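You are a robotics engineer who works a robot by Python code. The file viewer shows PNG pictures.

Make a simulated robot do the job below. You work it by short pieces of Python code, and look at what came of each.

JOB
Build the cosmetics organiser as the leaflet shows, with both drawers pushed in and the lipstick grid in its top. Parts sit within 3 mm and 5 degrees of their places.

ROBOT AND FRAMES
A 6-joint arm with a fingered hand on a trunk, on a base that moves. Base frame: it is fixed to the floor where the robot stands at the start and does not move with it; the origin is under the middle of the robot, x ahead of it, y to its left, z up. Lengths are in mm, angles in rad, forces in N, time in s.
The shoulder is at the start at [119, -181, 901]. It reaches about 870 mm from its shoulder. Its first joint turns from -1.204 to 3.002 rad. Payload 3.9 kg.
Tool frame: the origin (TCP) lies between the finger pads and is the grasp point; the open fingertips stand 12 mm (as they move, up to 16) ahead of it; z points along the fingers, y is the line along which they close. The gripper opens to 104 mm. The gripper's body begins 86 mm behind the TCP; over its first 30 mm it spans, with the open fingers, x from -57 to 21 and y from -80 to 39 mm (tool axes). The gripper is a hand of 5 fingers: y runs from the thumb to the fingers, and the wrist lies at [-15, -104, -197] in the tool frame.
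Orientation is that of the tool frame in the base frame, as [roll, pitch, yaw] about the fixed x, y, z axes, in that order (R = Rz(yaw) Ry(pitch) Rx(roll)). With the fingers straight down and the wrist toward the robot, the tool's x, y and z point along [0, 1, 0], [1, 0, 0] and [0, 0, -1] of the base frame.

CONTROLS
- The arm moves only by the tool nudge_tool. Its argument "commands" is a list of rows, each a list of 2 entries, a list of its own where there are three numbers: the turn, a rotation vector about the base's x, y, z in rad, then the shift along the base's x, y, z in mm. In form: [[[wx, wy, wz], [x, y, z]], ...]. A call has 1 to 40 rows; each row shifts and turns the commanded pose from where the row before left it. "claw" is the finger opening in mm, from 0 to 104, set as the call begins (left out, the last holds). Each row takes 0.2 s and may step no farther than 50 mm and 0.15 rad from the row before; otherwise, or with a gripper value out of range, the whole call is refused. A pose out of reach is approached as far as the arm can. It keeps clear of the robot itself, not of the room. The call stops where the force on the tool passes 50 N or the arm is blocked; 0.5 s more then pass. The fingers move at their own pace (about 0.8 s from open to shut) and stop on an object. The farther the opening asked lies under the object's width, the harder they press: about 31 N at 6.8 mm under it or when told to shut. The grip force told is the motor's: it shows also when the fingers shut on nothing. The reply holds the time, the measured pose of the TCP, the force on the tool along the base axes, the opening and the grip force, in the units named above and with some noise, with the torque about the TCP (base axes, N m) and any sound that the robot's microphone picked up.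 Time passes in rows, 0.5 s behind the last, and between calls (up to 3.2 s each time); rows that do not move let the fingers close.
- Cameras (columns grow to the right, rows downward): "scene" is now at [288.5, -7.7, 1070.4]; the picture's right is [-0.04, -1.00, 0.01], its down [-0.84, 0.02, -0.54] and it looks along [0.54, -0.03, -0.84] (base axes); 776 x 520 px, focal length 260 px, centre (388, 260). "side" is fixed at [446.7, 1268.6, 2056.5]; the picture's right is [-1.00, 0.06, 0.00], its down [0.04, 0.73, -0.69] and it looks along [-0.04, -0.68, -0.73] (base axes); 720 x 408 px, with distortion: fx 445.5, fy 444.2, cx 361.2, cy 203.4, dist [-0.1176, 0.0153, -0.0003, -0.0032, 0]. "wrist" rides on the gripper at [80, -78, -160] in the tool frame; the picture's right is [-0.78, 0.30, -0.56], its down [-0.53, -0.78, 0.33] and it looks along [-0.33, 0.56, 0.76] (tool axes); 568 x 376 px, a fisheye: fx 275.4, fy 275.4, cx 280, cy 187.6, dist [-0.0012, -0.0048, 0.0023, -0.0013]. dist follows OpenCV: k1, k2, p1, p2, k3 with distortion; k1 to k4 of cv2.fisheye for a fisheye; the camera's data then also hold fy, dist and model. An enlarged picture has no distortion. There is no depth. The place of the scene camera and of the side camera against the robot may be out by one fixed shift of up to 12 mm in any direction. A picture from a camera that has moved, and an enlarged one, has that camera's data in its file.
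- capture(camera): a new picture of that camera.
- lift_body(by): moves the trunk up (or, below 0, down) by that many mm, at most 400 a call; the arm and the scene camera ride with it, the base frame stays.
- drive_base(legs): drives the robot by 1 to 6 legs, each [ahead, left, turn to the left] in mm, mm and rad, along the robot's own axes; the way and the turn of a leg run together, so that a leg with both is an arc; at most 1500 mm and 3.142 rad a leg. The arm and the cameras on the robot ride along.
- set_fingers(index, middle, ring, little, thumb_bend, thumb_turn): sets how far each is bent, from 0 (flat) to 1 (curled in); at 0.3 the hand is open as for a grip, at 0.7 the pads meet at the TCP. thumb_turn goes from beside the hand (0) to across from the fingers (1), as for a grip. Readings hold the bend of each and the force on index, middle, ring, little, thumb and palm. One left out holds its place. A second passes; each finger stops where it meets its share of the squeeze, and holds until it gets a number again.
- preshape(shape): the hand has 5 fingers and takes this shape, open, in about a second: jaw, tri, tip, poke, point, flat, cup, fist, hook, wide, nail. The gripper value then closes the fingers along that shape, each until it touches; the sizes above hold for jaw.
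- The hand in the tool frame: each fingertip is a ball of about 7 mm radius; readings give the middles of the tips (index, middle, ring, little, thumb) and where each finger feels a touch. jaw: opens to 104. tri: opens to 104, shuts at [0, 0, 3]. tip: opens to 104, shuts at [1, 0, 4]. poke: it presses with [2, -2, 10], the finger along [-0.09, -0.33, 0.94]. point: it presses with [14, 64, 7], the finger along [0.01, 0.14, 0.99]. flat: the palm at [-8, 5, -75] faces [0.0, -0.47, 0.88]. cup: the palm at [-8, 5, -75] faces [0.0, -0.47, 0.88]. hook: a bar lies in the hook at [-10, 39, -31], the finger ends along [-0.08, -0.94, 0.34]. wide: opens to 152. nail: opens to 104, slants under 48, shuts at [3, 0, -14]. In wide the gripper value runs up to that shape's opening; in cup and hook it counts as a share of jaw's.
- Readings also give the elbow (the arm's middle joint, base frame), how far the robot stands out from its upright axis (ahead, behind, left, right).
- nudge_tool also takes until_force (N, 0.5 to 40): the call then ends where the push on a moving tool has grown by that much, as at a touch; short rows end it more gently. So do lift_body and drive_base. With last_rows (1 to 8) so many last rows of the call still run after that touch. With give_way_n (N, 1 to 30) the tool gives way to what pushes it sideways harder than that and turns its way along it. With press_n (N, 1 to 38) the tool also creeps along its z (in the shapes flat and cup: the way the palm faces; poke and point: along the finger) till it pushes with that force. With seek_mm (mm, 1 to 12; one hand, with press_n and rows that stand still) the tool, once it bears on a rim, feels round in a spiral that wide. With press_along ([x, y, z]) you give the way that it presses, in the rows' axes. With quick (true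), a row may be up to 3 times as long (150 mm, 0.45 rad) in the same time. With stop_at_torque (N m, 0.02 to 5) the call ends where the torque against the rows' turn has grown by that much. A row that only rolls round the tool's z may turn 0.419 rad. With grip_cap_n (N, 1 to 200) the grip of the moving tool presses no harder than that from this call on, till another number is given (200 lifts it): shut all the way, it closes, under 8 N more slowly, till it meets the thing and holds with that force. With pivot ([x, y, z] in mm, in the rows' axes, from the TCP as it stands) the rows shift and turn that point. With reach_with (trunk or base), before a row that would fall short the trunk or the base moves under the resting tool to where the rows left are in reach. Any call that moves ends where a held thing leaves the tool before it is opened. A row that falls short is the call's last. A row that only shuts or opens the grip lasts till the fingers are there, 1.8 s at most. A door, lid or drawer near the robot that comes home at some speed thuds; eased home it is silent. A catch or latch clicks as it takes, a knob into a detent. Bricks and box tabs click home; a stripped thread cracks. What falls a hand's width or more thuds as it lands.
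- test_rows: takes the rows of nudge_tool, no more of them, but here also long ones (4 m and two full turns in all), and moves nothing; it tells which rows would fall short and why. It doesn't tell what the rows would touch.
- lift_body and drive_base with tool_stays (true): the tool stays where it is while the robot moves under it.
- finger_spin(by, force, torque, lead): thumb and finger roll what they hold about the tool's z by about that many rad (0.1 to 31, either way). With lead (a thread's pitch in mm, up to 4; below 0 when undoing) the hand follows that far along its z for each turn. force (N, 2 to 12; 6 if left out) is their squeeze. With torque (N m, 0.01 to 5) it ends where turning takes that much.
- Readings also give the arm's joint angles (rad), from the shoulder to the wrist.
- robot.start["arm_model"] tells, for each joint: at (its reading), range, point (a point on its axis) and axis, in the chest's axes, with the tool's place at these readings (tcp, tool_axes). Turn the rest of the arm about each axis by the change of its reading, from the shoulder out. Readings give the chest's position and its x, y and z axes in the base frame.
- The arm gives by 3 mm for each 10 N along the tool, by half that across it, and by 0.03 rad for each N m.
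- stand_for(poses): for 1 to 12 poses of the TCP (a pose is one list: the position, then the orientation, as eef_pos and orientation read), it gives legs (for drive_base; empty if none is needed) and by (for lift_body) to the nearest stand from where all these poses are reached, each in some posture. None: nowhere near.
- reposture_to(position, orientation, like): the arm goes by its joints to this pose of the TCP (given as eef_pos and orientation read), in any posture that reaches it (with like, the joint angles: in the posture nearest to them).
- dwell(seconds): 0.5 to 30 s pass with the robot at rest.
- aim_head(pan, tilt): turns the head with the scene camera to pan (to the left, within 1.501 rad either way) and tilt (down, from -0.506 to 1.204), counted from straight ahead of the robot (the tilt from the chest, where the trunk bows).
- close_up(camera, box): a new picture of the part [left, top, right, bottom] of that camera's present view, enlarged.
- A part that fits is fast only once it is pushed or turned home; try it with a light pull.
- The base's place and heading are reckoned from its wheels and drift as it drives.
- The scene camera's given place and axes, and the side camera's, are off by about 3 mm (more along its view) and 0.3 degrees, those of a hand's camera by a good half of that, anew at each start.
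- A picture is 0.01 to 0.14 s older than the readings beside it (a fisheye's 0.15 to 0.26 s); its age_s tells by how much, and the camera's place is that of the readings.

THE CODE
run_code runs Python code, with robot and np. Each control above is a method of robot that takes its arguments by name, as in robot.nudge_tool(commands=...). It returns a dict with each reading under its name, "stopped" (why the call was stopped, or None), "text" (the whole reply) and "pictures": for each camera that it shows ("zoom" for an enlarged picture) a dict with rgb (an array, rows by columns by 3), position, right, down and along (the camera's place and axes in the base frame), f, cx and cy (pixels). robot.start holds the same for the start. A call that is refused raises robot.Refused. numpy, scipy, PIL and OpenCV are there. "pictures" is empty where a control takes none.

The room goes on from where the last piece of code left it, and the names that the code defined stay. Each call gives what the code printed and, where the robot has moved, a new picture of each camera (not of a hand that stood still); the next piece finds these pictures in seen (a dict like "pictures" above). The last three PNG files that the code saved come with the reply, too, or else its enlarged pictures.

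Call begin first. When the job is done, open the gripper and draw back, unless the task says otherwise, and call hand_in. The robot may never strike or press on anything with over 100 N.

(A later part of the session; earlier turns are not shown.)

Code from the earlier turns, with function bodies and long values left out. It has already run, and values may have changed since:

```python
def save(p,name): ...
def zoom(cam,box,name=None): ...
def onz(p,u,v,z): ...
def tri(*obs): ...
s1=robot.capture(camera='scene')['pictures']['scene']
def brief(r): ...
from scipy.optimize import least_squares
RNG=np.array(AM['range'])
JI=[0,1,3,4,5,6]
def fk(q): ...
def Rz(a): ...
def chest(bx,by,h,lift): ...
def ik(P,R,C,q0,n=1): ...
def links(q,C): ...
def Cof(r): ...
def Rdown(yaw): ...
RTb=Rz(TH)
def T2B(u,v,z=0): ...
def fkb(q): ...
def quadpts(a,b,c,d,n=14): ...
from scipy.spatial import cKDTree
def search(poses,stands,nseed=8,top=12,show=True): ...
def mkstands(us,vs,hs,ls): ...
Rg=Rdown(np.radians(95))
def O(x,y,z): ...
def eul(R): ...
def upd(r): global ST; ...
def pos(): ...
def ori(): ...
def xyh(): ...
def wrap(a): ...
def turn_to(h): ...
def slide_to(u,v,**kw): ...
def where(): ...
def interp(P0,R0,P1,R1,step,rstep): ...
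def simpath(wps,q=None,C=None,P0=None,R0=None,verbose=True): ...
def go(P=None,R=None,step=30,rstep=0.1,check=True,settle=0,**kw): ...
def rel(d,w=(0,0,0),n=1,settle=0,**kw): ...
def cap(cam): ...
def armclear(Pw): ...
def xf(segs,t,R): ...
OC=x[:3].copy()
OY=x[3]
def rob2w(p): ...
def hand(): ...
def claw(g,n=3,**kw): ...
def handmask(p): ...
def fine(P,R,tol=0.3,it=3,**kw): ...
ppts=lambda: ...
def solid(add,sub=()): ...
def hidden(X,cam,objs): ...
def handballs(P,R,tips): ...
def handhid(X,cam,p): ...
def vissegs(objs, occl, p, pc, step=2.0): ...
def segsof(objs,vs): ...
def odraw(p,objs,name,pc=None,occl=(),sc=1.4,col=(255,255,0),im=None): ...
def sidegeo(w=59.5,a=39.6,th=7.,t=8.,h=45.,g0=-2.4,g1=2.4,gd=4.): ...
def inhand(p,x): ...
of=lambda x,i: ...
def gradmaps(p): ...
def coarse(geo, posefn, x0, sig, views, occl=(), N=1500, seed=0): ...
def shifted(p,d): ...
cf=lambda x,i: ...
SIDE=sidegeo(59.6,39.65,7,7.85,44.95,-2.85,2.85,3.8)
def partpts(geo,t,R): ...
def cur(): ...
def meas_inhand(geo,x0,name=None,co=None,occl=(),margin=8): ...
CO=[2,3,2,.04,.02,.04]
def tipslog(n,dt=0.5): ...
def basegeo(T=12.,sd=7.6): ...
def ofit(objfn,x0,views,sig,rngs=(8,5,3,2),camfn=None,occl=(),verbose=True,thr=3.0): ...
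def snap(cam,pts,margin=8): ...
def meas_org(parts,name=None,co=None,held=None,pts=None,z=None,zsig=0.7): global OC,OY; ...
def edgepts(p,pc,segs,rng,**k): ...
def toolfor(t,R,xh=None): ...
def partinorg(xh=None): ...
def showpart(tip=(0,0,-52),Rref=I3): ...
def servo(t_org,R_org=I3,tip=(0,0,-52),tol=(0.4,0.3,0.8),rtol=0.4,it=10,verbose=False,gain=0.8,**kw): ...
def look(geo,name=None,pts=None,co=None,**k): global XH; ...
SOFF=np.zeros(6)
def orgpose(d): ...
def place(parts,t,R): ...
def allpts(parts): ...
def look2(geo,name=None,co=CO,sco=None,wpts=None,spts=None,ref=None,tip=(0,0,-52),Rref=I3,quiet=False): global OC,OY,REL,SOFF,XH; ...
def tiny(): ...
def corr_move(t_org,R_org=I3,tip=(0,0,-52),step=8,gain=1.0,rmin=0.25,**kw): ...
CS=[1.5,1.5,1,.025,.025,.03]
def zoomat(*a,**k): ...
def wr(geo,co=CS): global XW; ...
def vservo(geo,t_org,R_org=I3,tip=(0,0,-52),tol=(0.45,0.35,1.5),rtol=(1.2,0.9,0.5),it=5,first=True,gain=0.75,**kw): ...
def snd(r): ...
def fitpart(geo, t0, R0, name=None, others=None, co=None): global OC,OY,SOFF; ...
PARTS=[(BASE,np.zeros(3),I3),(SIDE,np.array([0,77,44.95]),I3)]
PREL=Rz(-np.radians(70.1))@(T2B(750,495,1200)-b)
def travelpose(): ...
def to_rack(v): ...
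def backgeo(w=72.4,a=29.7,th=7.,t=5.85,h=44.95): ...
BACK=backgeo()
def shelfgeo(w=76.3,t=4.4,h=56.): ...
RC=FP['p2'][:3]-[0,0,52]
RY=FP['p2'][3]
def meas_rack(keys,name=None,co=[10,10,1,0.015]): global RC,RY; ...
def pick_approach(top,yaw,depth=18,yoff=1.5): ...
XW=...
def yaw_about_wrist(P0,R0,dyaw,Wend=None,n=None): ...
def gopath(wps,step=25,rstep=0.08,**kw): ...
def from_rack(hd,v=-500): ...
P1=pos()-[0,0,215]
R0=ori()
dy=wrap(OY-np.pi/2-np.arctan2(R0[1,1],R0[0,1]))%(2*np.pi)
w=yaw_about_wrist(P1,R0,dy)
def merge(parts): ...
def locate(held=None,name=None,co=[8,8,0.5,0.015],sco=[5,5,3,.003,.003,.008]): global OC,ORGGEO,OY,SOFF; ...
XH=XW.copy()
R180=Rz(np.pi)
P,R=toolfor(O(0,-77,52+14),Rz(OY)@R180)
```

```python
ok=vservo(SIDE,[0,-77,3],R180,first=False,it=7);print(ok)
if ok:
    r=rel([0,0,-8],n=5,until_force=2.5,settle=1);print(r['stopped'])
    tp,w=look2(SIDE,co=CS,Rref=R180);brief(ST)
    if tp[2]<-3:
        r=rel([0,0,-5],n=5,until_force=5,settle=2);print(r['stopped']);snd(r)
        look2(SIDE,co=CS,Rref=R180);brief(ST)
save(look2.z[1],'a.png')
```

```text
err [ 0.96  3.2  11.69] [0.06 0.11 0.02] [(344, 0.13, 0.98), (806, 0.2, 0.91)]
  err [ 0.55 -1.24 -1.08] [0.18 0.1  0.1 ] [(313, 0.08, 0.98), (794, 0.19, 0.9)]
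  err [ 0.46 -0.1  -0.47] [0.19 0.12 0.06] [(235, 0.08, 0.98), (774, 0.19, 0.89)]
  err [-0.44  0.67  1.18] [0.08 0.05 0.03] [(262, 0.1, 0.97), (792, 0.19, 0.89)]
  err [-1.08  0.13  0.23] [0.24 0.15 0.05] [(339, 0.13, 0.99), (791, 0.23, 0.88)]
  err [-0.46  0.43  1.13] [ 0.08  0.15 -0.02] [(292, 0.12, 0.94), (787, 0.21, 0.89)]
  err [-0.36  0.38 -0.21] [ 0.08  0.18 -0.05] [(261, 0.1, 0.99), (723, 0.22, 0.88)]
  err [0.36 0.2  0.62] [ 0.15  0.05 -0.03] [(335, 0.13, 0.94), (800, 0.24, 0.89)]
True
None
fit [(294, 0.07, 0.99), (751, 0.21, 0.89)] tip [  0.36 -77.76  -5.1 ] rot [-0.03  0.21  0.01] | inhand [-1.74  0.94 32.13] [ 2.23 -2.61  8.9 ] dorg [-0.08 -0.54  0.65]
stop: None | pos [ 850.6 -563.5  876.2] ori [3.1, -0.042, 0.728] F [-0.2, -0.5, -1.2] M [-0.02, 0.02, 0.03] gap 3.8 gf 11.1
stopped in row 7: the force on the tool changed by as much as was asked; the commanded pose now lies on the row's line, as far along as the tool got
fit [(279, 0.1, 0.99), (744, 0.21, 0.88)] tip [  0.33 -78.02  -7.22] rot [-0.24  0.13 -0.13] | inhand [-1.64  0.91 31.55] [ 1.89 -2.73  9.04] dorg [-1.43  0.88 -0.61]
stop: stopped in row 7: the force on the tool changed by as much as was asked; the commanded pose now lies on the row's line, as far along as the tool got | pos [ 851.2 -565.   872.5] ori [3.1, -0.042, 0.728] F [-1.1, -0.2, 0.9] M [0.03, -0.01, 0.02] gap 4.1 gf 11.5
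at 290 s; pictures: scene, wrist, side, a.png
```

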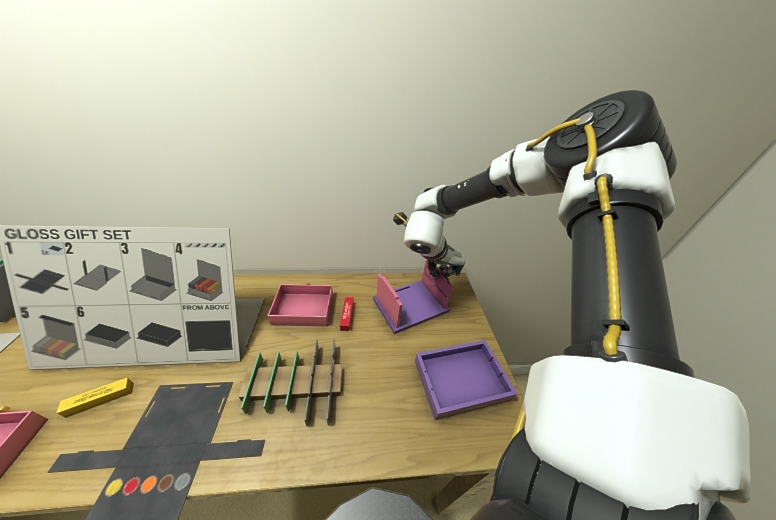

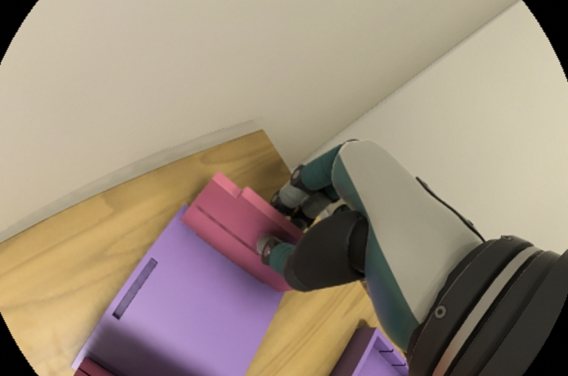

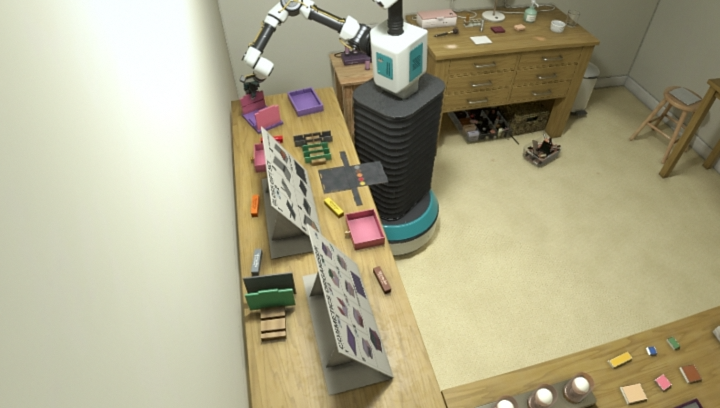

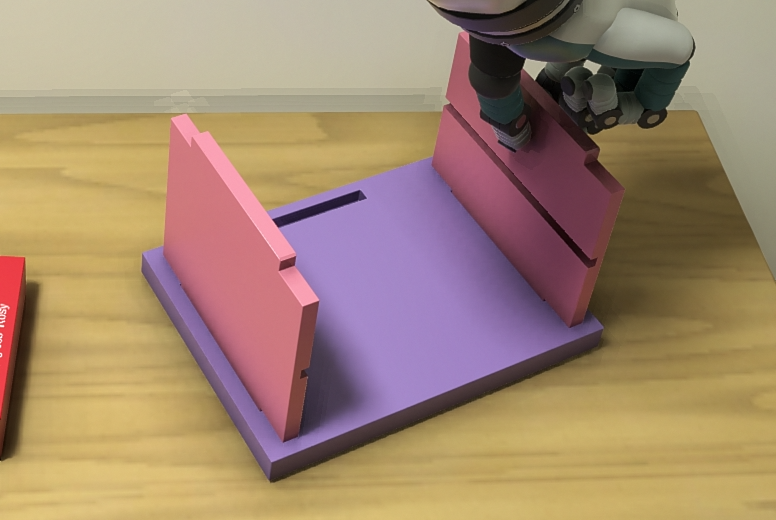

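```python
upd(robot.set_fingers(index=0.56,middle=0.56,thumb_bend=0.56));brief(ST)
rel([0,0,70],n=7,until_force=3,settle=1)
go(O(-10,-50,200),Rdown(OY-np.pi/2),settle=2)
fitpart(SIDE,np.array([0,-77,44.95]),R180,'ab')
PARTS.append((SIDE,np.array([0,-77,44.95]),R180))
BLANK=np.array([T2B(u,v)[:2] for u in(235,290,340) for v in(-215,-150,-85)])
def okstands(st): return [s for s in st if np.linalg.norm(BLANK-np.array(s[:2]),axis=1).min()>260 and np.linalg.norm(T2B(371,-805)[:2]-np.array(s[:2]))>340]
st=okstands(mkstands([0,50,100],[-600,-550,-500,-450,-400],[10,20,30,40,50,60],[150,212,300,400]))
o=search([(O(56,0,z),Rdown(OY)) for z in (78,130,180,230)],st,top=8)
print('elbow up')
for s,qs,sc_ in [a for a in o if a[1][0][1]>1.5][:6]: print((RTb.T@np.r_[s[:2],0])[:2],round(np.degrees(s[2])),s[3],round(sc_,2),qs[0][JI],qs[-1][JI])
print('low lift')
for s,qs,sc_ in [a for a in o if a[0][3]<350 and a[1][0][1]<1.5][:6]: print((RTb.T@np.r_[s[:2],0])[:2],round(np.degrees(s[2])),s[3],round(sc_,2),qs[0][JI],qs[-1][JI])
```

```text
stop: None | pos [ 851.5 -564.7  872.2] ori [3.1, -0.042, 0.728] F [0.0, 0.2, 0.2] M [-0.02, 0.03, -0.02] gap 35.9 gf 0.0
fit [(427, 0.25, 0.89), (801, 0.23, 0.89)] dev [ 0.3  -0.48 -0.03] [-0.5   0.07 -0.16] dorg [ 0.42 -1.3  -0.57] -0.03832956745480207
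uv [   0. -600.] hd 60 lift 400 clr 214 mar 0.82 sg 0.24 [ 0.32  0.67  1.07  0.51 -0.86  0.22] [ 0.29  0.92  1.45  0.65 -1.19  0.4 ]
uv [  50. -550.] hd 50 lift 400 clr 214 mar 0.71 sg 0.30 [ 0.29  0.56  1.25  0.45 -0.95  0.16] [ 0.32  0.77  1.6   0.58 -1.3   0.31]
uv [ 100. -450.] hd 40 lift 400 clr 214 mar 0.72 sg 0.27 [ 0.2   0.58  1.39  0.55 -0.97  0.03] [ 0.24  0.81  1.72  0.7  -1.28  0.24]
uv [  50. -450.] hd 40 lift 400 clr 214 mar 0.71 sg 0.28 [ 0.43  0.54  1.09  0.57 -0.94 -0.14] [ 0.46  0.7   1.46  0.64 -1.3   0.05]
uv [  50. -500.] hd 40 lift 400 clr 214 mar 0.65 sg 0.30 [ 0.48  0.43  1.08  0.44 -0.96 -0.09] [ 0.53  0.56  1.45  0.49 -1.35  0.05]
uv [  50. -400.] hd 40 lift 400 clr 214 mar 0.78 sg 0.25 [ 0.4   0.63  1.06  0.71 -0.91 -0.22] [ 0.39  0.83  1.44  0.79 -1.23  0.02]
uv [  50. -600.] hd 50 lift 400 clr 214 mar 0.63 sg 0.34 [ 0.38  0.45  1.19  0.32 -0.97  0.17] [ 0.45  0.59  1.54  0.42 -1.37  0.26]
uv [  50. -600.] hd 40 lift 400 clr 214 mar 0.63 sg 0.29 [ 0.6   0.24  0.97  0.2  -0.94 -0.01] [ 0.66  0.29  1.35  0.22 -1.38  0.05]
elbow up
[  50. -550.] 50 212 1.08 [-0.5   1.9   1.81  0.92 -0.48  1.24] [-0.06  1.95  1.86  1.42 -0.8   0.82]
[  50. -450.] 40 150 0.91 [-0.22  1.94  1.82  1.36 -0.52  0.73] [ 0.01  2.2   1.71  1.96 -0.7   0.37]
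[  50. -600.] 50 212 0.88 [-0.65  2.12  1.78  0.78 -0.36  1.59] [-0.24  2.21  1.85  1.5  -0.58  0.98]
[  -0. -550.] 50 150 0.87 [-0.3   2.    1.71  1.35 -0.5   0.88] [-0.06  2.22  1.61  1.91 -0.71  0.5 ]
[  50. -600.] 50 150 0.81 [-0.26  1.99  1.92  1.09 -0.61  1.2 ] [ 0.02  2.24  1.85  1.71 -0.72  0.81]
[   0. -500.] 50 212 0.8 [-0.59  1.97  1.59  1.29 -0.31  0.9 ] [-0.17  2.02  1.6   1.71 -0.68  0.5 ]
low lift
[   0. -500.] 50 300 1.45 [ 0.4   0.79  1.29  0.67 -1.1   0.11] [ 0.58  0.94  1.47  0.77 -1.42  0.19]
[  50. -400.] 40 300 1.42 [ 0.35  0.8   1.4   0.77 -1.12 -0.  ] [ 0.53  0.96  1.57  0.89 -1.42  0.11]
[   0. -500.] 30 300 1.39 [ 0.93  0.26  0.8   0.32 -1.09 -0.26] [ 1.07  0.28  1.02  0.29 -1.45 -0.19]
[  -0. -400.] 40 300 1.38 [ 0.64  0.69  1.05  0.7  -1.12 -0.23] [ 0.81  0.78  1.24  0.71 -1.45 -0.12]
[  -0. -550.] 30 300 1.33 [ 0.96  0.17  0.75  0.22 -1.05 -0.2 ] [ 1.1   0.18  0.98  0.2  -1.42 -0.14]
[  -0. -450.] 40 300 1.29 [ 0.66  0.6   1.09  0.58 -1.14 -0.16] [ 0.84  0.67  1.27  0.59 -1.49 -0.08]
at 295 s; pictures: scene, wrist, side, a.png, b.png
```

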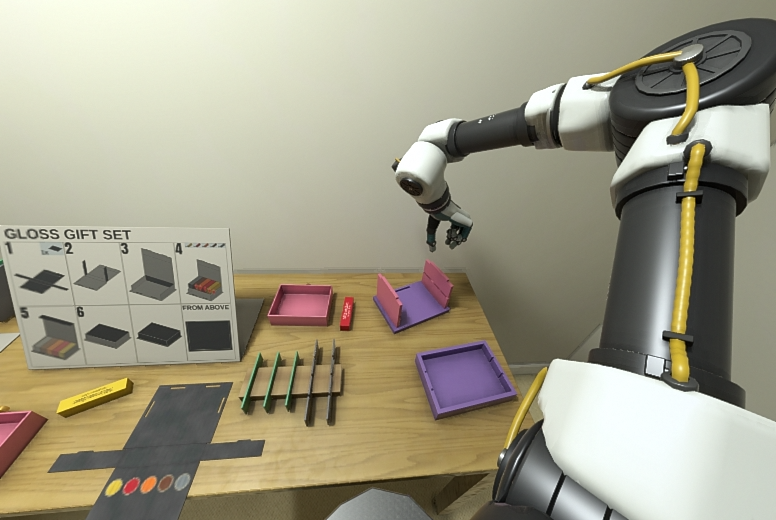

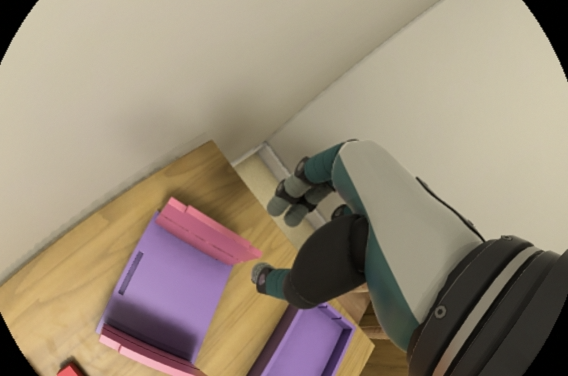

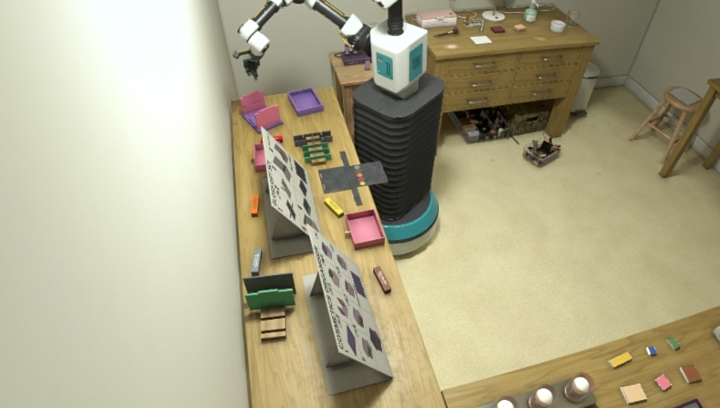

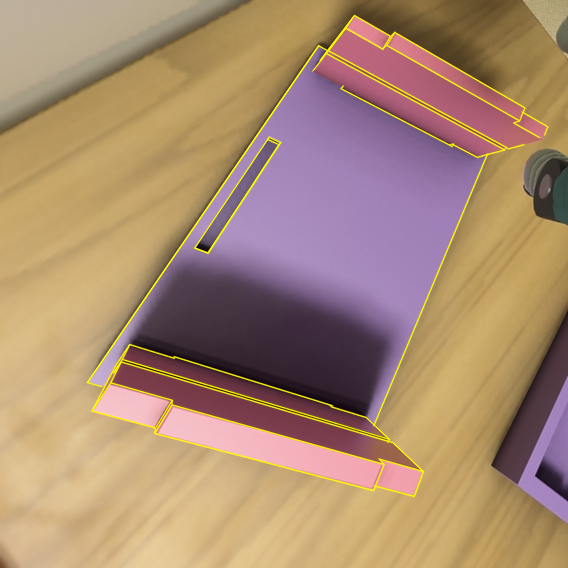

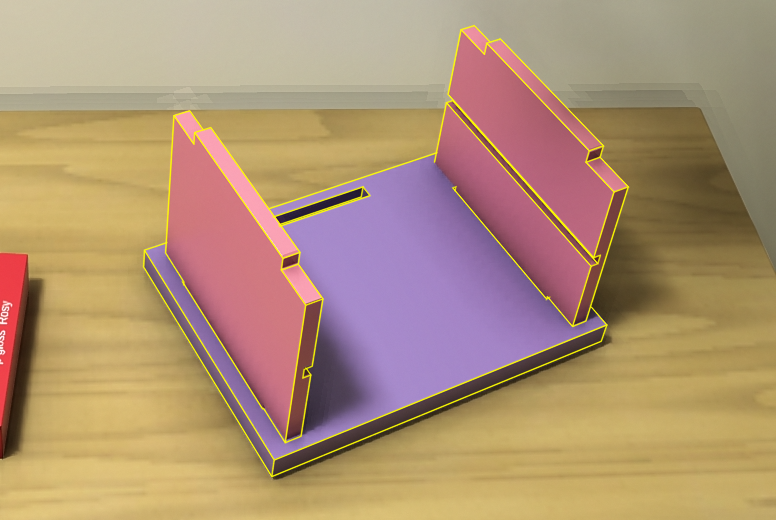

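```python
go(O(20,-80,230));slide_to(-100,-500)
Rt=Rdown(xyh()[2]+np.radians(25.6));Pt=rob2w(PREL);P1=Pt-[0,0,215];R0=ori()
dy=-(wrap(np.arctan2(R0[1,1],R0[0,1])-np.arctan2(Rt[1,1],Rt[0,1]))%(2*np.pi))
w=yaw_about_wrist(P1,Rt,-dy)[::-1]
gopath(w+[(P1,Rt),(Pt,Rt)]);where()
upd(robot.preshape(shape='tri'));claw(22)
to_rack(205)
go(T2B(770,410,1020),Rg,settle=2);where()
z=meas_rack(['g'],'a.png');
```

```text
sim ok mar 0.09 sg 0.18 clr 346 [-0.16  2.23  1.09 -0.37  1.18  2.23]
robot uv [ -99.62 -502.23] hd 45.4 lift 212.0 q [-0.15  2.23  1.1  -0.38  1.18  2.24] tcp uv [ 576.64 -589.79 1197.7 ] elbow uv [ 248.27 -791.84 1339.9 ]
robot uv [102.96 210.72] hd 70.2 lift 212.0 q [-0.15  2.23  1.1  -0.38  1.18  2.24] tcp uv [ 756.1   405.47 1197.9 ] elbow uv [ 543.1    87.22 1338.9 ]
robot uv [102.66 210.78] hd 70.2 lift 212.0 q [-0.29  1.99  1.31 -0.53  0.83  2.19] tcp uv [ 769.    408.98 1021.3 ] elbow uv [ 579.62   69.2  1263.3 ]
coarse 0.85
fit [(253, 0.18, 0.97)] rack [762.94 452.36 837.43] 5.210181015825994 delta [-0.6  -3.52  0.84]
at 328 s; pictures: scene, wrist, side, a.png
```

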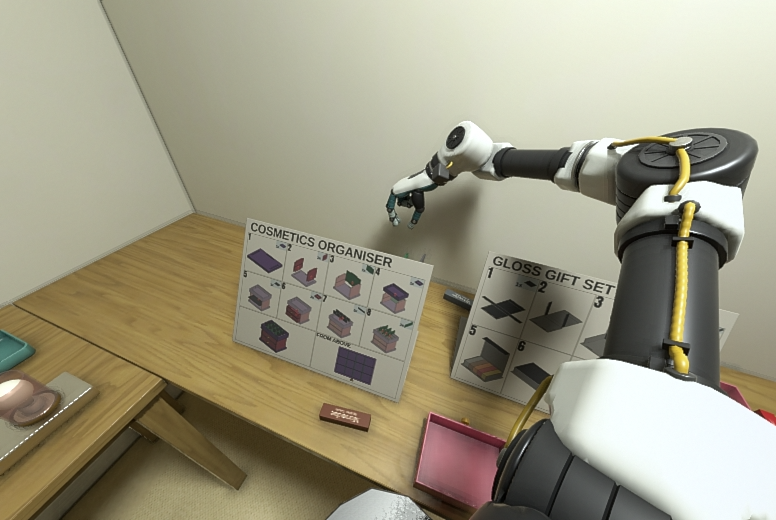

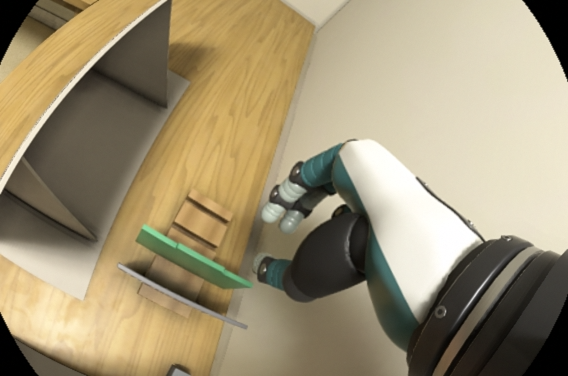

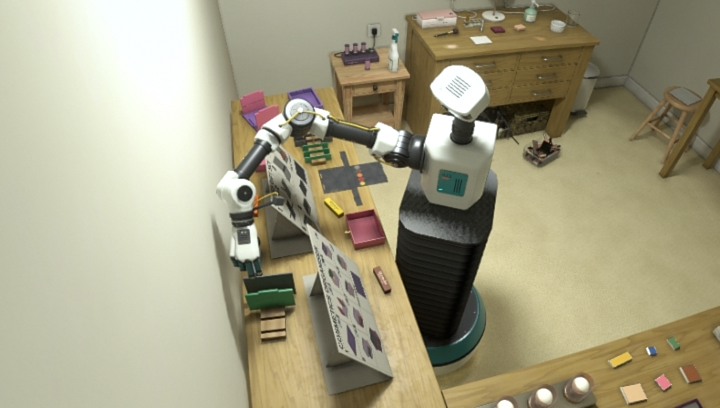

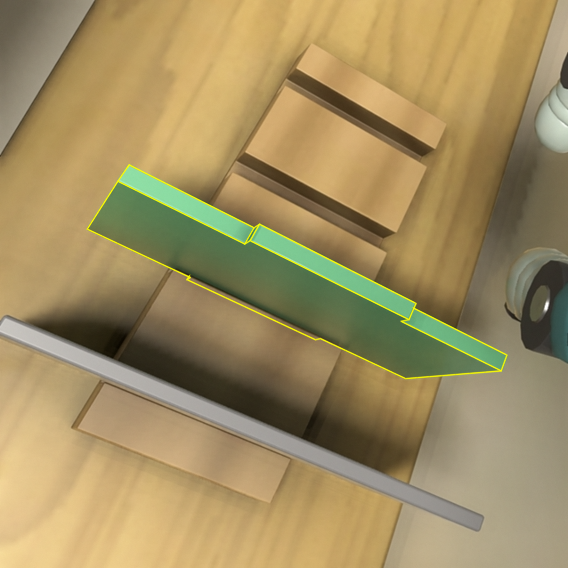

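```python
top=RC+Rz(RY)@np.array([0,-44.8,52])
if pick_approach(top,RY,depth=18,yoff=-1):
    upd(robot.set_fingers(index=0.78,middle=0.78,thumb_bend=0.78));hand();brief(ST)
    XW=np.array([0,1,34,0,0,0.]);wr(BACK,CO)
    for i in range(2):
        rel([0,0,14],n=4,until_force=6,settle=2);brief(ST)
    wr(BACK,[2,3,2,.04,.03,.08])
tiny()
```

```text
sim ok mar 0.48 sg 0.16 clr 61 [-0.67  1.95  1.41 -0.18  0.48  1.79]
Traceback (most recent call last):
  File "code66", line 3, in <module>
    if pick_approach(top,RY,depth=18,yoff=-1):
       ~~~~~~~~~~~~~^^^^^^^^^^^^^^^^^^^^^^^^^
  File "code57", line 5, in pick_approach
    go(top+[0,0,-depth],Rp,step=6,until_force=3,settle=2);brief(ST);print('err',pos()-(top+[0,0,-depth]))
    ~~^^^^^^^^^^^^^^^^^^^^^^^^^^^^^^^^^^^^^^^^^^^^^^^^^^^
  File "code16", line 43, in go
    if not ok: simpath([(P,R)]); raise Exception('path not ok')
                                 ^^^^^^^^^^^^^^^^^^^^^^^^^^^^^^
Exception: path not ok
at 331 s; pictures: scene, wrist, side
```

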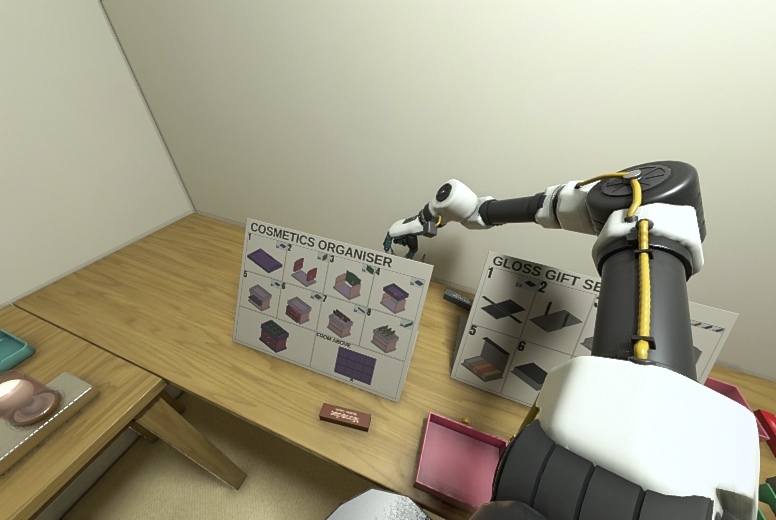

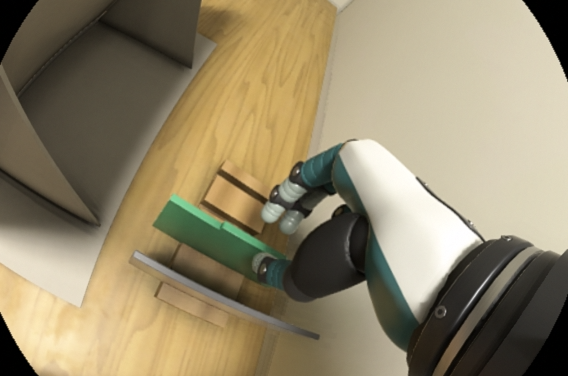

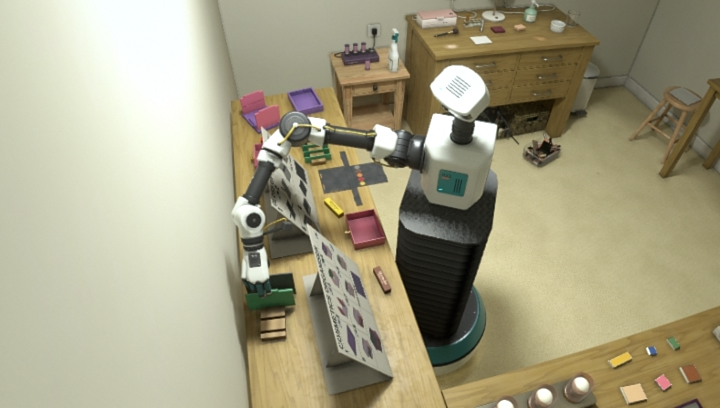

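```python
sc=cap('scene');sc['cam']='scene'
zc=zoom('scene',[425,165,555,270],'a.png')
print(onz(sc,489,251,1055),onz(s1,415,177,1055))
X,e=tri((sc,489,251),(s1,415,177));print(X,RTb.T@X,e)
X,e=tri((sc,433,264),(s1,338,205));print('cosTR',X,RTb.T@X,e)
print(RTb.T@onz(sc,450,377,793),RTb.T@onz(sc,738,312,1055))
L=links(ST['joint angles'],Cof(ST));print({k:RTb.T@v for k,v in L.items()})
zd=zoom('side',[215,130,335,300],'b.png')
```

```text
[ 650.5   325.37 1055.  ] [ 652.79  307.64 1055.  ]
[ 669.95  323.43 1047.71] [ 715.93  202.18 1047.71] [5.1, 5.1]
cosTR [ 561.18  408.01 1045.98] [ 623.5   304.36 1045.98] [3.9, 3.9]
[554.03 206.73 793.  ] [ 702.7  -205.57 1055.  ]
{0: array([ 217.54,  181.94, 1150.69]), 1: array([ 277.98,  147.23, 1150.64]), 3: array([ 592.34,   70.52, 1226.29]), 4: array([ 671.06,  121.14, 1187.11]), 5: array([ 762.41,  301.46, 1113.38]), 6: array([ 765.45,  334.37, 1069.44])}
at 331 s; pictures: a.png, b.png
```

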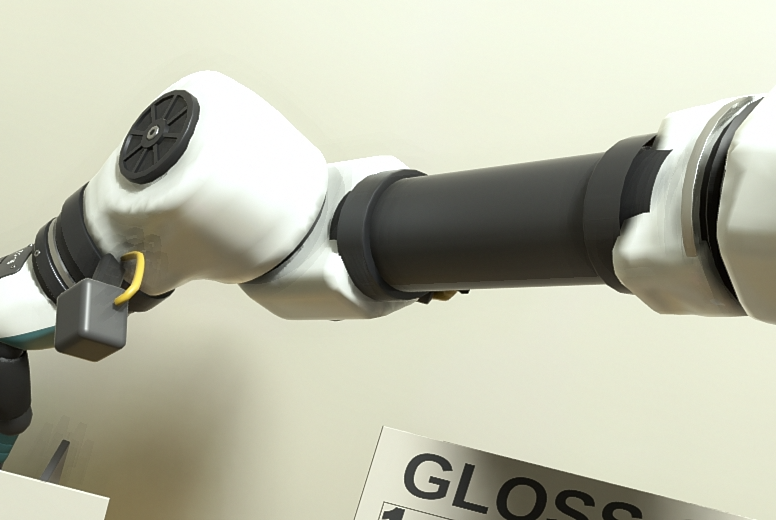

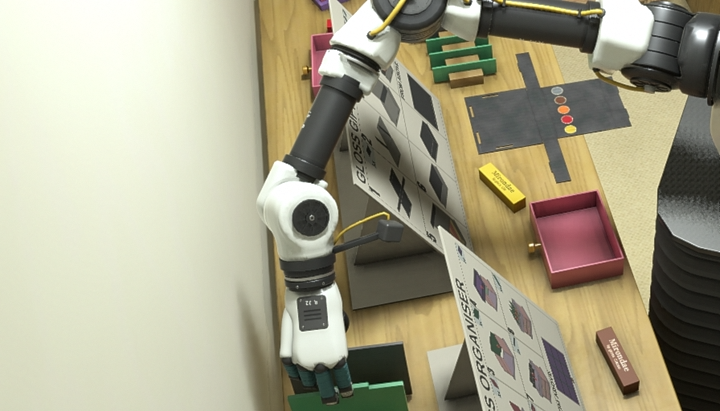

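```python
LEAF=np.r_[quadpts([560,403,1043],[473,812,1043],[325,775,785],[414,373,785],40),quadpts([670,323,1043],[741,-98,1043],[597,-125,785],[522,296,785],40)]
LT=cKDTree(LEAF)
Rp=Rdown(RY+np.pi/2);tp_=top+Rp[:,1]*-1
go(tp_+[0,0,-16],Rp,step=6,until_force=3,settle=2);brief(ST)
zc=zoom('scene',[425,180,555,285],'a.png')
if not ST['stopped']:
    upd(robot.set_fingers(index=0.78,middle=0.78,thumb_bend=0.78));hand();brief(ST)
    XW=np.array([0,1,36,0,0,0.]);wr(BACK,CO)
    for i in range(2):
        rel([0,0,14],n=4,until_force=6,settle=2);brief(ST)
    wr(BACK,[2,3,2,.04,.03,.08])
```

```text
stop: None | pos [678.2 532.6 874.5] ori [3.141, -0.001, -3.052] F [-0.1, -1.0, 0.2] M [0.02, -0.04, 0.0] gap 20.9 gf 0.1
fingers gap 1.3 bend [0.69, 0.69, 0.95, 0.96, 0.68, 1.0] ff [6.0, 5.7, 0.0, 0.0, 11.7, 0.1] tips [[6.2, 11.3, 3.0], [-10.7, 10.9, 0.8], [-24.9, -6.7, -55.1], [-36.1, -7.6, -62.0], [1.7, -5.0, 1.0]]
stop: None | pos [679.2 532.9 871.8] ori [3.141, 0.0, -3.052] F [0.2, 0.6, 0.1] M [-0.01, 0.02, 0.06] gap 1.3 gf 11.9
333.7 [ 2.53  1.2  35.07] [ 2.94 -0.    0.63] [(154, 0.1, 0.92)] [ 6.   5.7 11.7]
stop: None | pos [678.8 533.9 886.5] ori [-3.141, -0.001, -3.051] F [0.1, 1.4, -1.4] M [0.01, 0.04, 0.0] gap 1.4 gf 11.0
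stop: None | pos [678.6 533.7 901.9] ori [-3.141, -0.001, -3.051] F [0.1, -0.1, -1.7] M [-0.01, -0.02, -0.02] gap 2.1 gf 11.2
336.5 [ 2.12  1.75 35.54] [ 2.63 -1.36  5.43] [(199, 0.07, 0.98)] [ 6.9  4.3 11.1]
at 337 s; pictures: scene, wrist, side, a.png
```

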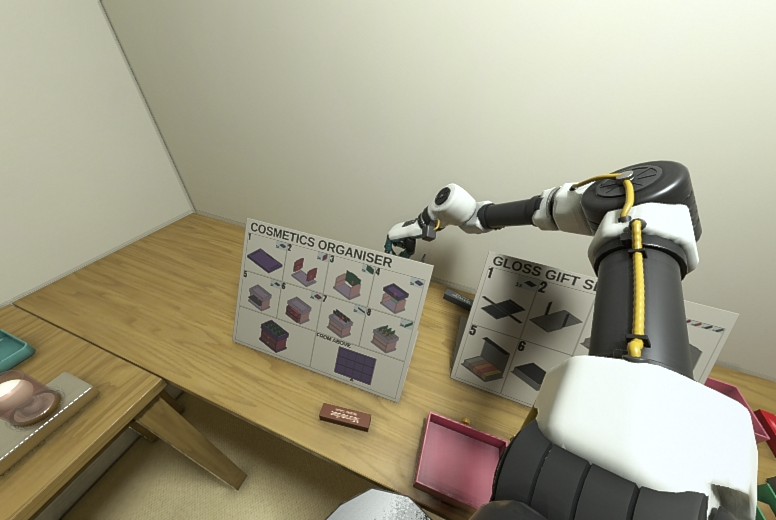

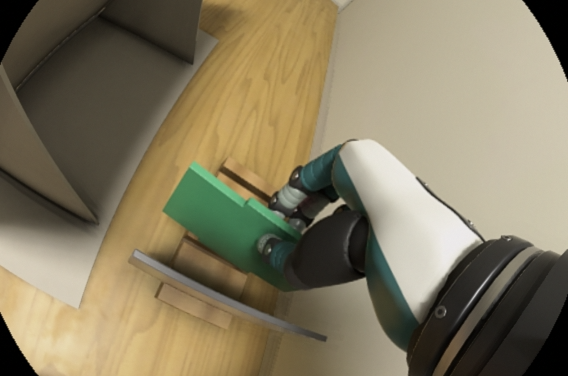

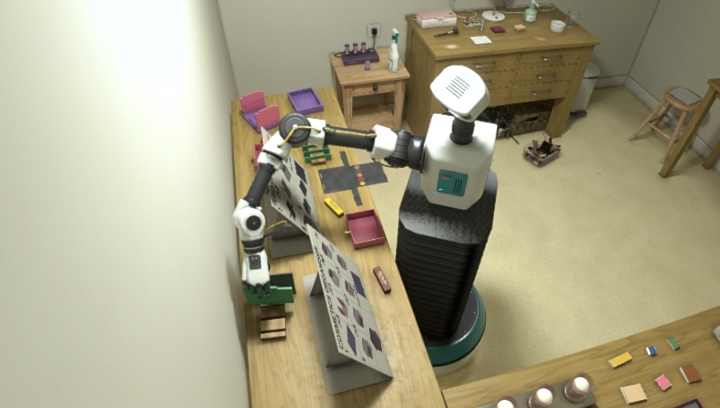

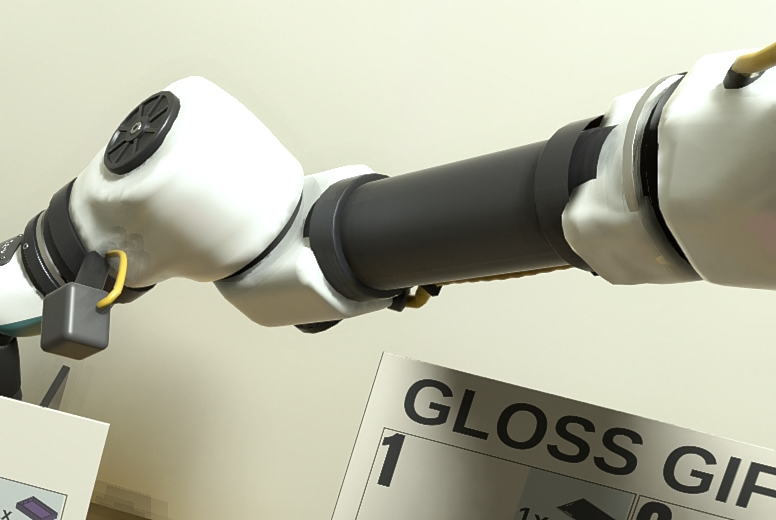

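```python
go(pos()+[0,0,100],step=12,until_force=6);travelpose()
from_rack(45,-520);slide_to(-220,-520)
r=upd(robot.lift_body(by=110));where()
b=T2B(50,-520);Cb=chest(b[0],b[1],xyh()[2],322)
q,e=ik(O(20,0,260),Rdown(OY),Cb,[0.5,0.7,0,1.4,0.6,-1.4,0.15]);print(q,e)
simpath([(O(56,0,200),Rdown(OY)),(O(56,0,78),Rdown(OY))],q=q,C=Cb,P0=O(20,0,260),R0=Rdown(OY))
x,y,h=xyh();Pt=O(20,0,330)-b+np.array([x,y,0]);q,e=ik(Pt,Rdown(OY),Cof(ST),q);print(q,e,RTb.T@Pt)
r=upd(robot.reposture_to(position=Pt.tolist(),orientation=eul(Rdown(OY)),like=q.tolist()));brief(r);where();hand()
wr(BACK,[2,3,2,.05,.05,.08]);tiny()
```

```text
robot uv [-110.73 -522.61] hd 44.1 lift 212.0 q [-0.15  2.25  1.12 -0.37  1.16  2.24] tcp uv [ 563.11 -619.9  1200.8 ] elbow uv [ 233.29 -818.65 1339.8 ]
robot uv [-224.27 -519.24] hd 43.9 lift 322.0 q [-0.33  2.29  1.06 -0.28  1.15  2.19] tcp uv [ 455.   -619.72 1308.1 ] elbow uv [ 116.32 -809.39 1455.8 ]
[ 0.47  0.86  0.    1.81  0.73 -1.56  0.34] 6.808989178861164e-12
sim ok mar 0.47 sg 0.25 clr 214 [ 0.4   0.58  1.42  0.49 -1.17  0.11]
[ 0.65  0.87  0.    1.83  0.77 -1.75  0.33] 3.082748433693199e-14 [ 453.75 -626.39 1125.39]
Traceback (most recent call last):
  File "code69", line 9, in <module>
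    r=upd(robot.reposture_to(position=Pt.tolist(),orientation=eul(Rdown(OY)),like=q.tolist()));brief(r);where();hand()
          ~~~~~~~~~~~~~~~~~~^^^^^^^^^^^^^^^^^^^^^^^^^^^^^^^^^^^^^^^^^^^^^^^^^^^^^^^^^^^^^^^^^
Refused: it found no way there; nothing moved
at 356 s; pictures: scene, wrist, side
```

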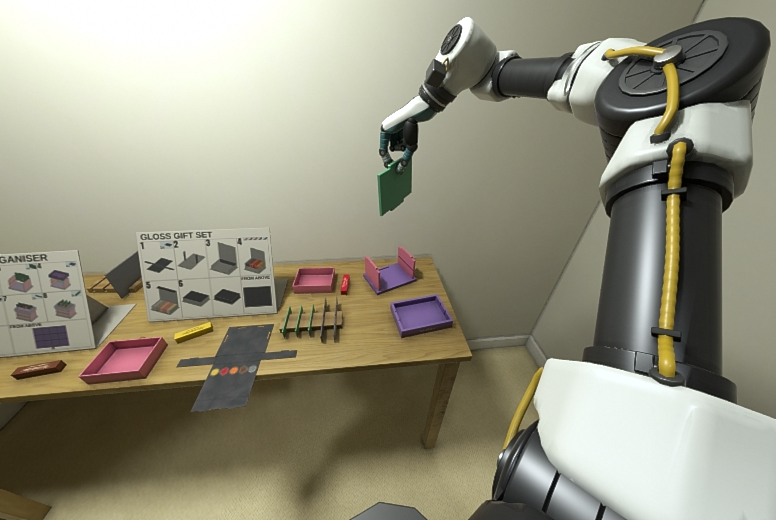

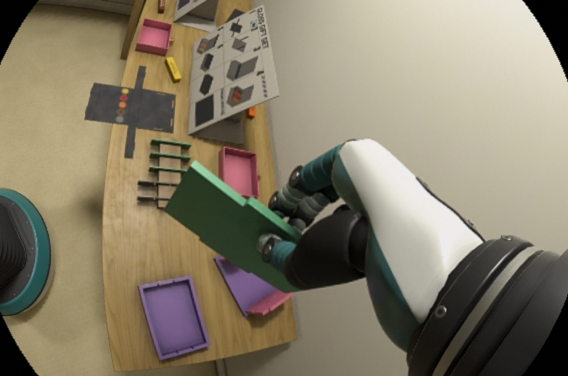

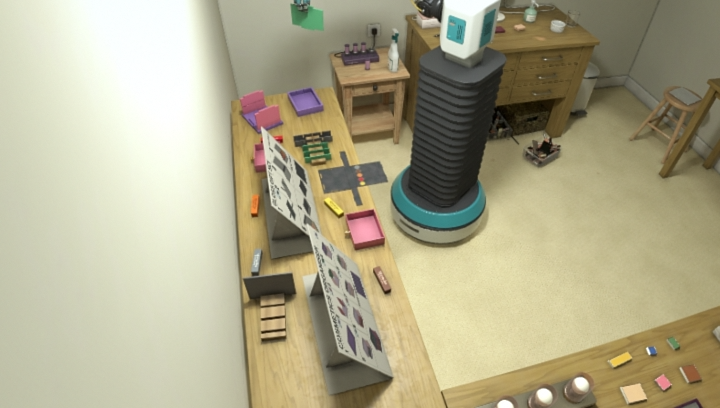

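```python
st=okstands(mkstands([20,60,100],[-550,-500,-470,-440,-410],[20,25,30,35,40],[100,150,212,260]))
o=search([(O(56,0,z),Rdown(OY-0.09)) for z in (78,130,180,210)],st,show=False,nseed=10)
for s,qs,sc_ in [a for a in o if a[1][0][5]>0][:8]: print((RTb.T@np.r_[s[:2],0])[:2],round(np.degrees(s[2])),s[3],round(sc_,2),qs[0][JI],qs[-1][JI])
def jointpath(qa,qb,C,N=14,zmin=980,wt=1.0):
    qa=np.array(qa,float);qb=np.array(qb,float);s=np.linspace(0,1,N+1)[1:-1,None];x0=(qa+(qb-qa)*s)[:,JI]
    pa,Ra,_,_=fkb(qa[None]);pb,Rb,_,_=fkb(qb[None])
    def full(x):
        Q=np.zeros((N+1,7));Q[0]=qa;Q[-1]=qb;Q[1:-1,JI]=x.reshape(-1,6);return Q
    def f(x):
        Q=full(x);p,R,P,_=fkb(Q);pw=C[0]+p@C[1].T;z=(C[1]@R)[:,:,2]
        mid=C[0]+(pa+(pb-pa)*np.linspace(0,1,N+1)[:,None])@C[1].T
        return np.r_[np.diff(Q[:,JI],axis=0).ravel()*1.5,wt*(z-[0,0,-1]).ravel(),np.maximum(zmin-pw[:,2],0)/30,(pw-mid).ravel()/600]
    r=least_squares(f,np.clip(x0,RNG[JI,0]+.16,RNG[JI,1]-.16).ravel(),bounds=(np.tile(RNG[JI,0]+.15,N-1),np.tile(RNG[JI,1]-.15,N-1)),max_nfev=80)
    return full(r.x)
def showjp(Q,C):
    p,R,P,A=fkb(Q);Pw=C[0]+P@C[1].T;cl=armclear(Pw)
    J=np.concatenate([np.cross(A,p[:,None]-P)/300,A],2);sv=np.linalg.svd(J,compute_uv=False)[:,-1]
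    for k in range(len(Q)): print(k,Q[k,JI],np.round(RTb.T@(C[0]+C[1]@p[k])),'tilt',round(np.degrees(np.arccos(-(C[1]@R[k])[2,2]))),'elb',np.round(RTb.T@Pw[k,2]),round(cl[k]),'%.2f'%sv[k])
qB=q.copy();Q=jointpath(ST['joint angles'],qB,Cof(ST));showjp(Q,Cof(ST))
```

```text
[ 100. -500.] 40 212 0.63 [-0.61  2.21  1.56 -1.43  0.25 -2.48] [-0.25  2.15  1.59 -1.24  0.59 -2.75]
[  20. -410.] 35 212 0.58 [-0.88  2.24  1.27 -0.    0.21  2.35] [-0.58  2.25  1.18 -0.48  0.53  2.77]
[  20. -410.] 25 260 0.55 [ 0.92  0.52  0.82 -2.54  1.14  2.7 ] [ 1.1   0.56  0.94 -2.59  1.42  2.78]
[ 100. -500.] 40 150 0.51 [-0.23  2.06  1.66 -1.49  0.52 -2.57] [ 0.04  2.13  1.6  -1.22  0.78 -2.8 ]
[ 100. -550.] 40 100 0.51 [-0.1   2.22  1.72 -1.37  0.55 -2.51] [ 0.1   2.32  1.61 -1.02  0.78 -2.8 ]
[ 100. -470.] 40 212 0.48 [-0.54  2.07  1.55 -1.43  0.31 -2.62] [-0.16  2.02  1.57 -1.32  0.68 -2.81]
[  20. -410.] 20 260 0.48 [ 1.01  0.41  0.7  -2.61  1.11  2.64] [ 1.18  0.43  0.84 -2.67  1.39  2.73]
[  20. -410.] 25 212 0.48 [ 0.96  0.57  0.97 -2.53  1.29  2.78] [ 1.2   0.58  1.01 -2.6   1.54  2.81]
0 [-0.33  2.29  1.06 -0.28  1.15  2.19] [ 451. -619. 1312.] tilt 1 elb [ 120. -812. 1457.] 476 0.26
1 [-0.4   2.28  1.17 -0.19  0.98  2.09] [ 459. -585. 1266.] tilt 3 elb [ 131. -808. 1447.] 467 0.27
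2 [-0.46  2.26  1.28 -0.1   0.81  1.99] [ 464. -556. 1221.] tilt 6 elb [ 141. -805. 1435.] 465 0.27
3 [-0.52  2.23  1.4   0.02  0.6   1.87] [ 469. -533. 1179.] tilt 10 elb [ 149. -806. 1422.] 470 0.25
4 [-0.56  2.19  1.53  0.17  0.37  1.75] [ 476. -525. 1143.] tilt 14 elb [ 153. -814. 1407.] 482 0.17
5 [-0.56  2.12  1.66  0.34  0.11  1.63] [ 484. -537. 1115.] tilt 16 elb [ 152. -829. 1391.] 487 0.04
6 [-0.52  2.03  1.77  0.51 -0.16  1.5 ] [ 488. -567. 1097.] tilt 17 elb [ 144. -852. 1374.] 468 0.09
7 [-0.42  1.92  1.87  0.66 -0.41  1.36] [ 485. -604. 1088.] tilt 15 elb [ 131. -879. 1351.] 464 0.16
8 [-0.29  1.78  1.93  0.78 -0.65  1.22] [ 477. -636. 1087.] tilt 12 elb [ 116. -903. 1320.] 469 0.16
9 [-0.14  1.64  1.96  0.85 -0.87  1.08] [ 467. -658. 1090.] tilt 10 elb [ 106. -918. 1280.] 478 0.09
10 [ 0.02  1.48  1.97  0.89 -1.07  0.93] [ 460. -670. 1094.] tilt 8 elb [ 103. -919. 1234.] 472 0.03
11 [ 0.18  1.33  1.95  0.89 -1.26  0.79] [ 457. -672. 1098.] tilt 6 elb [ 108. -905. 1189.] 445 0.04
12 [ 0.34  1.17  1.92  0.86 -1.43  0.64] [ 456. -665. 1104.] tilt 4 elb [ 121. -877. 1150.] 419 0.10
13 [ 0.49  1.02  1.88  0.82 -1.59  0.49] [ 456. -650. 1112.] tilt 2 elb [ 139. -837. 1122.] 390 0.15
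14 [ 0.65  0.87  1.83  0.77 -1.75  0.33] [ 454. -626. 1125.] tilt 0 elb [ 160. -789. 1109.] 367 0.20
at 356 s; pictures: none, as the robot has not moved
```

```python
def repose_q(q):
    C=Cof(ST);p,R,_=fk(q)
    r=upd(robot.reposture_to(position=(C[0]+C[1]@p).tolist(),orientation=eul(C[1]@R),like=list(map(float,q))))
    dq=np.abs(np.array(r['joint angles'])-q).max();print('rp',r['stopped'],np.array(r['joint angles'])[JI],'dq %.2f'%dq,'gf',r['grasp_force'])
    if r['stopped'] or dq>0.35: raise Exception('posture differs')
QF=Q.copy()
for k in (3,7,14): repose_q(Q[k])
where();hand();wr(BACK,[2,3,2,.05,.05,.08]);tiny()
```

```text
rp None [-0.51  2.23  1.4   0.01  0.61  1.89] dq 0.01 gf 10.8
Traceback (most recent call last):
  File "code71", line 8, in <module>
    for k in (3,7,14): repose_q(Q[k])
                       ~~~~~~~~^^^^^^
  File "code71", line 4, in repose_q
    r=upd(robot.reposture_to(position=(C[0]+C[1]@p).tolist(),orientation=eul(C[1]@R),like=list(map(float,q))))
          ~~~~~~~~~~~~~~~~~~^^^^^^^^^^^^^^^^^^^^^^^^^^^^^^^^^^^^^^^^^^^^^^^^^^^^^^^^^^^^^^^^^^^^^^^^^^^^^^^^^
Refused: it found no way there; nothing moved
at 358 s; pictures: scene, wrist, side
```

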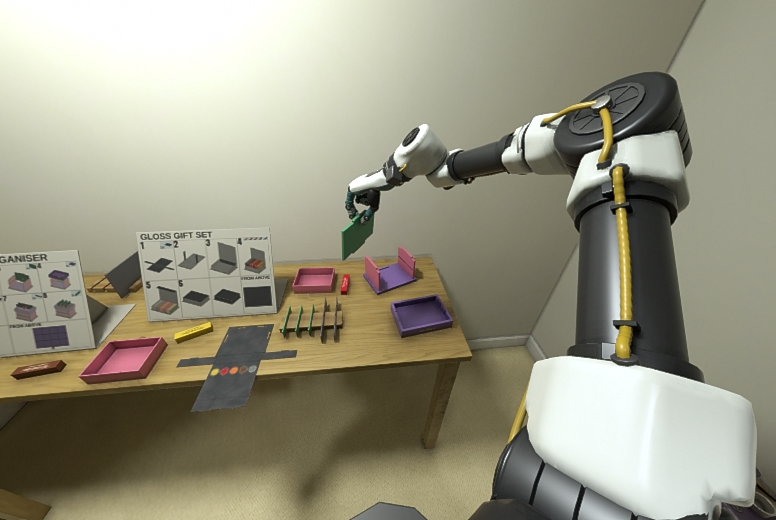

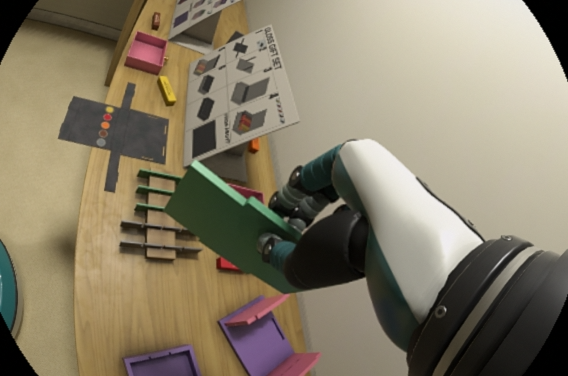

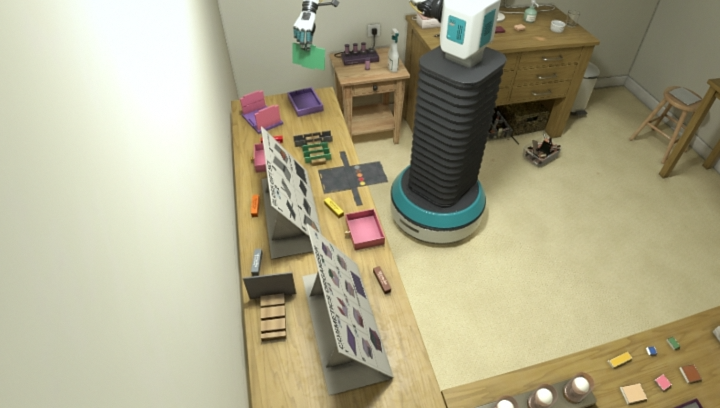

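```python
def tryq(q):
    try: repose_q(q);return True
    except robot.Refused as e: print('refused',q[JI],e);return False
k=3
for nk in (4,6,7,8,9,12,14):
    if tryq(Q[nk]): k=nk
print(k);where();tiny()
```

```text
rp None [-0.55  2.19  1.53  0.13  0.37  1.79] dq 0.04 gf 11.2
refused [-0.52  2.03  1.77  0.51 -0.16  1.5 ] it found no way there; nothing moved
refused [-0.42  1.92  1.87  0.66 -0.41  1.36] it found no way there; nothing moved
refused [-0.29  1.78  1.93  0.78 -0.65  1.22] it found no way there; nothing moved
refused [-0.14  1.64  1.96  0.85 -0.87  1.08] it found no way there; nothing moved
refused [ 0.34  1.17  1.92  0.86 -1.43  0.64] it found no way there; nothing moved
refused [ 0.65  0.87  1.83  0.77 -1.75  0.33] it found no way there; nothing moved
4
robot uv [-224.27 -519.24] hd 43.9 lift 322.0 q [-0.55  2.19  1.53  0.13  0.37  1.79] tcp uv [ 474.58 -524.78 1143.2 ] elbow uv [ 148.71 -812.87 1408.1 ]
at 359 s; pictures: scene, wrist, side, t.png
```

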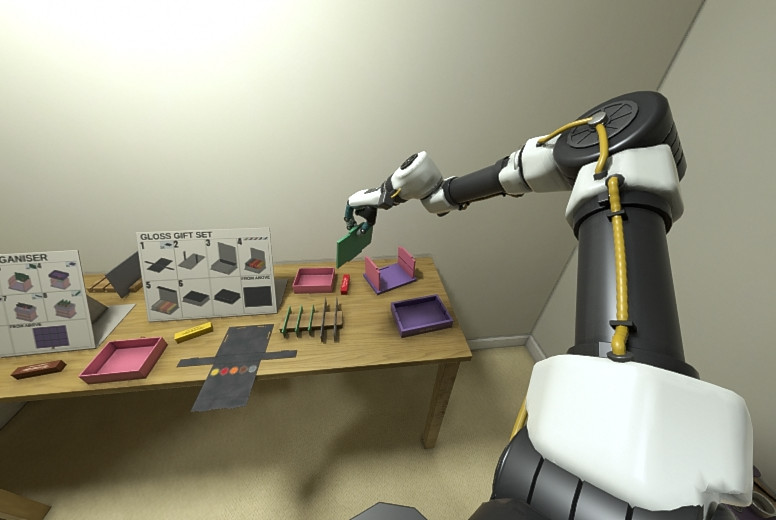

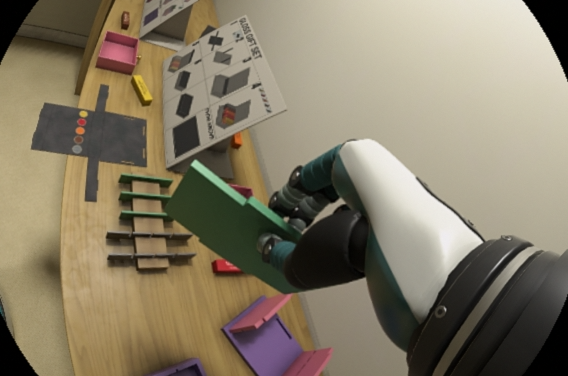

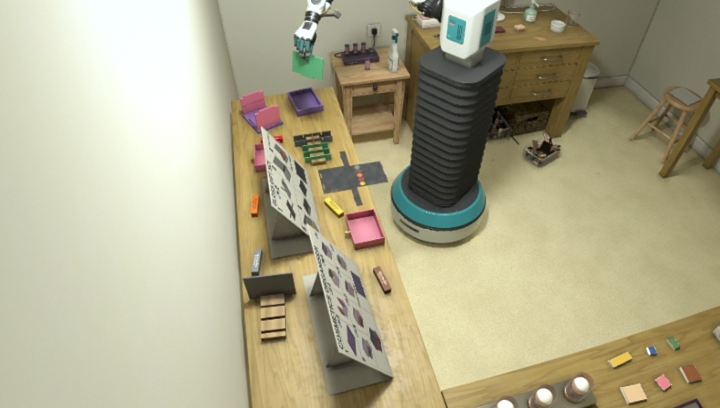

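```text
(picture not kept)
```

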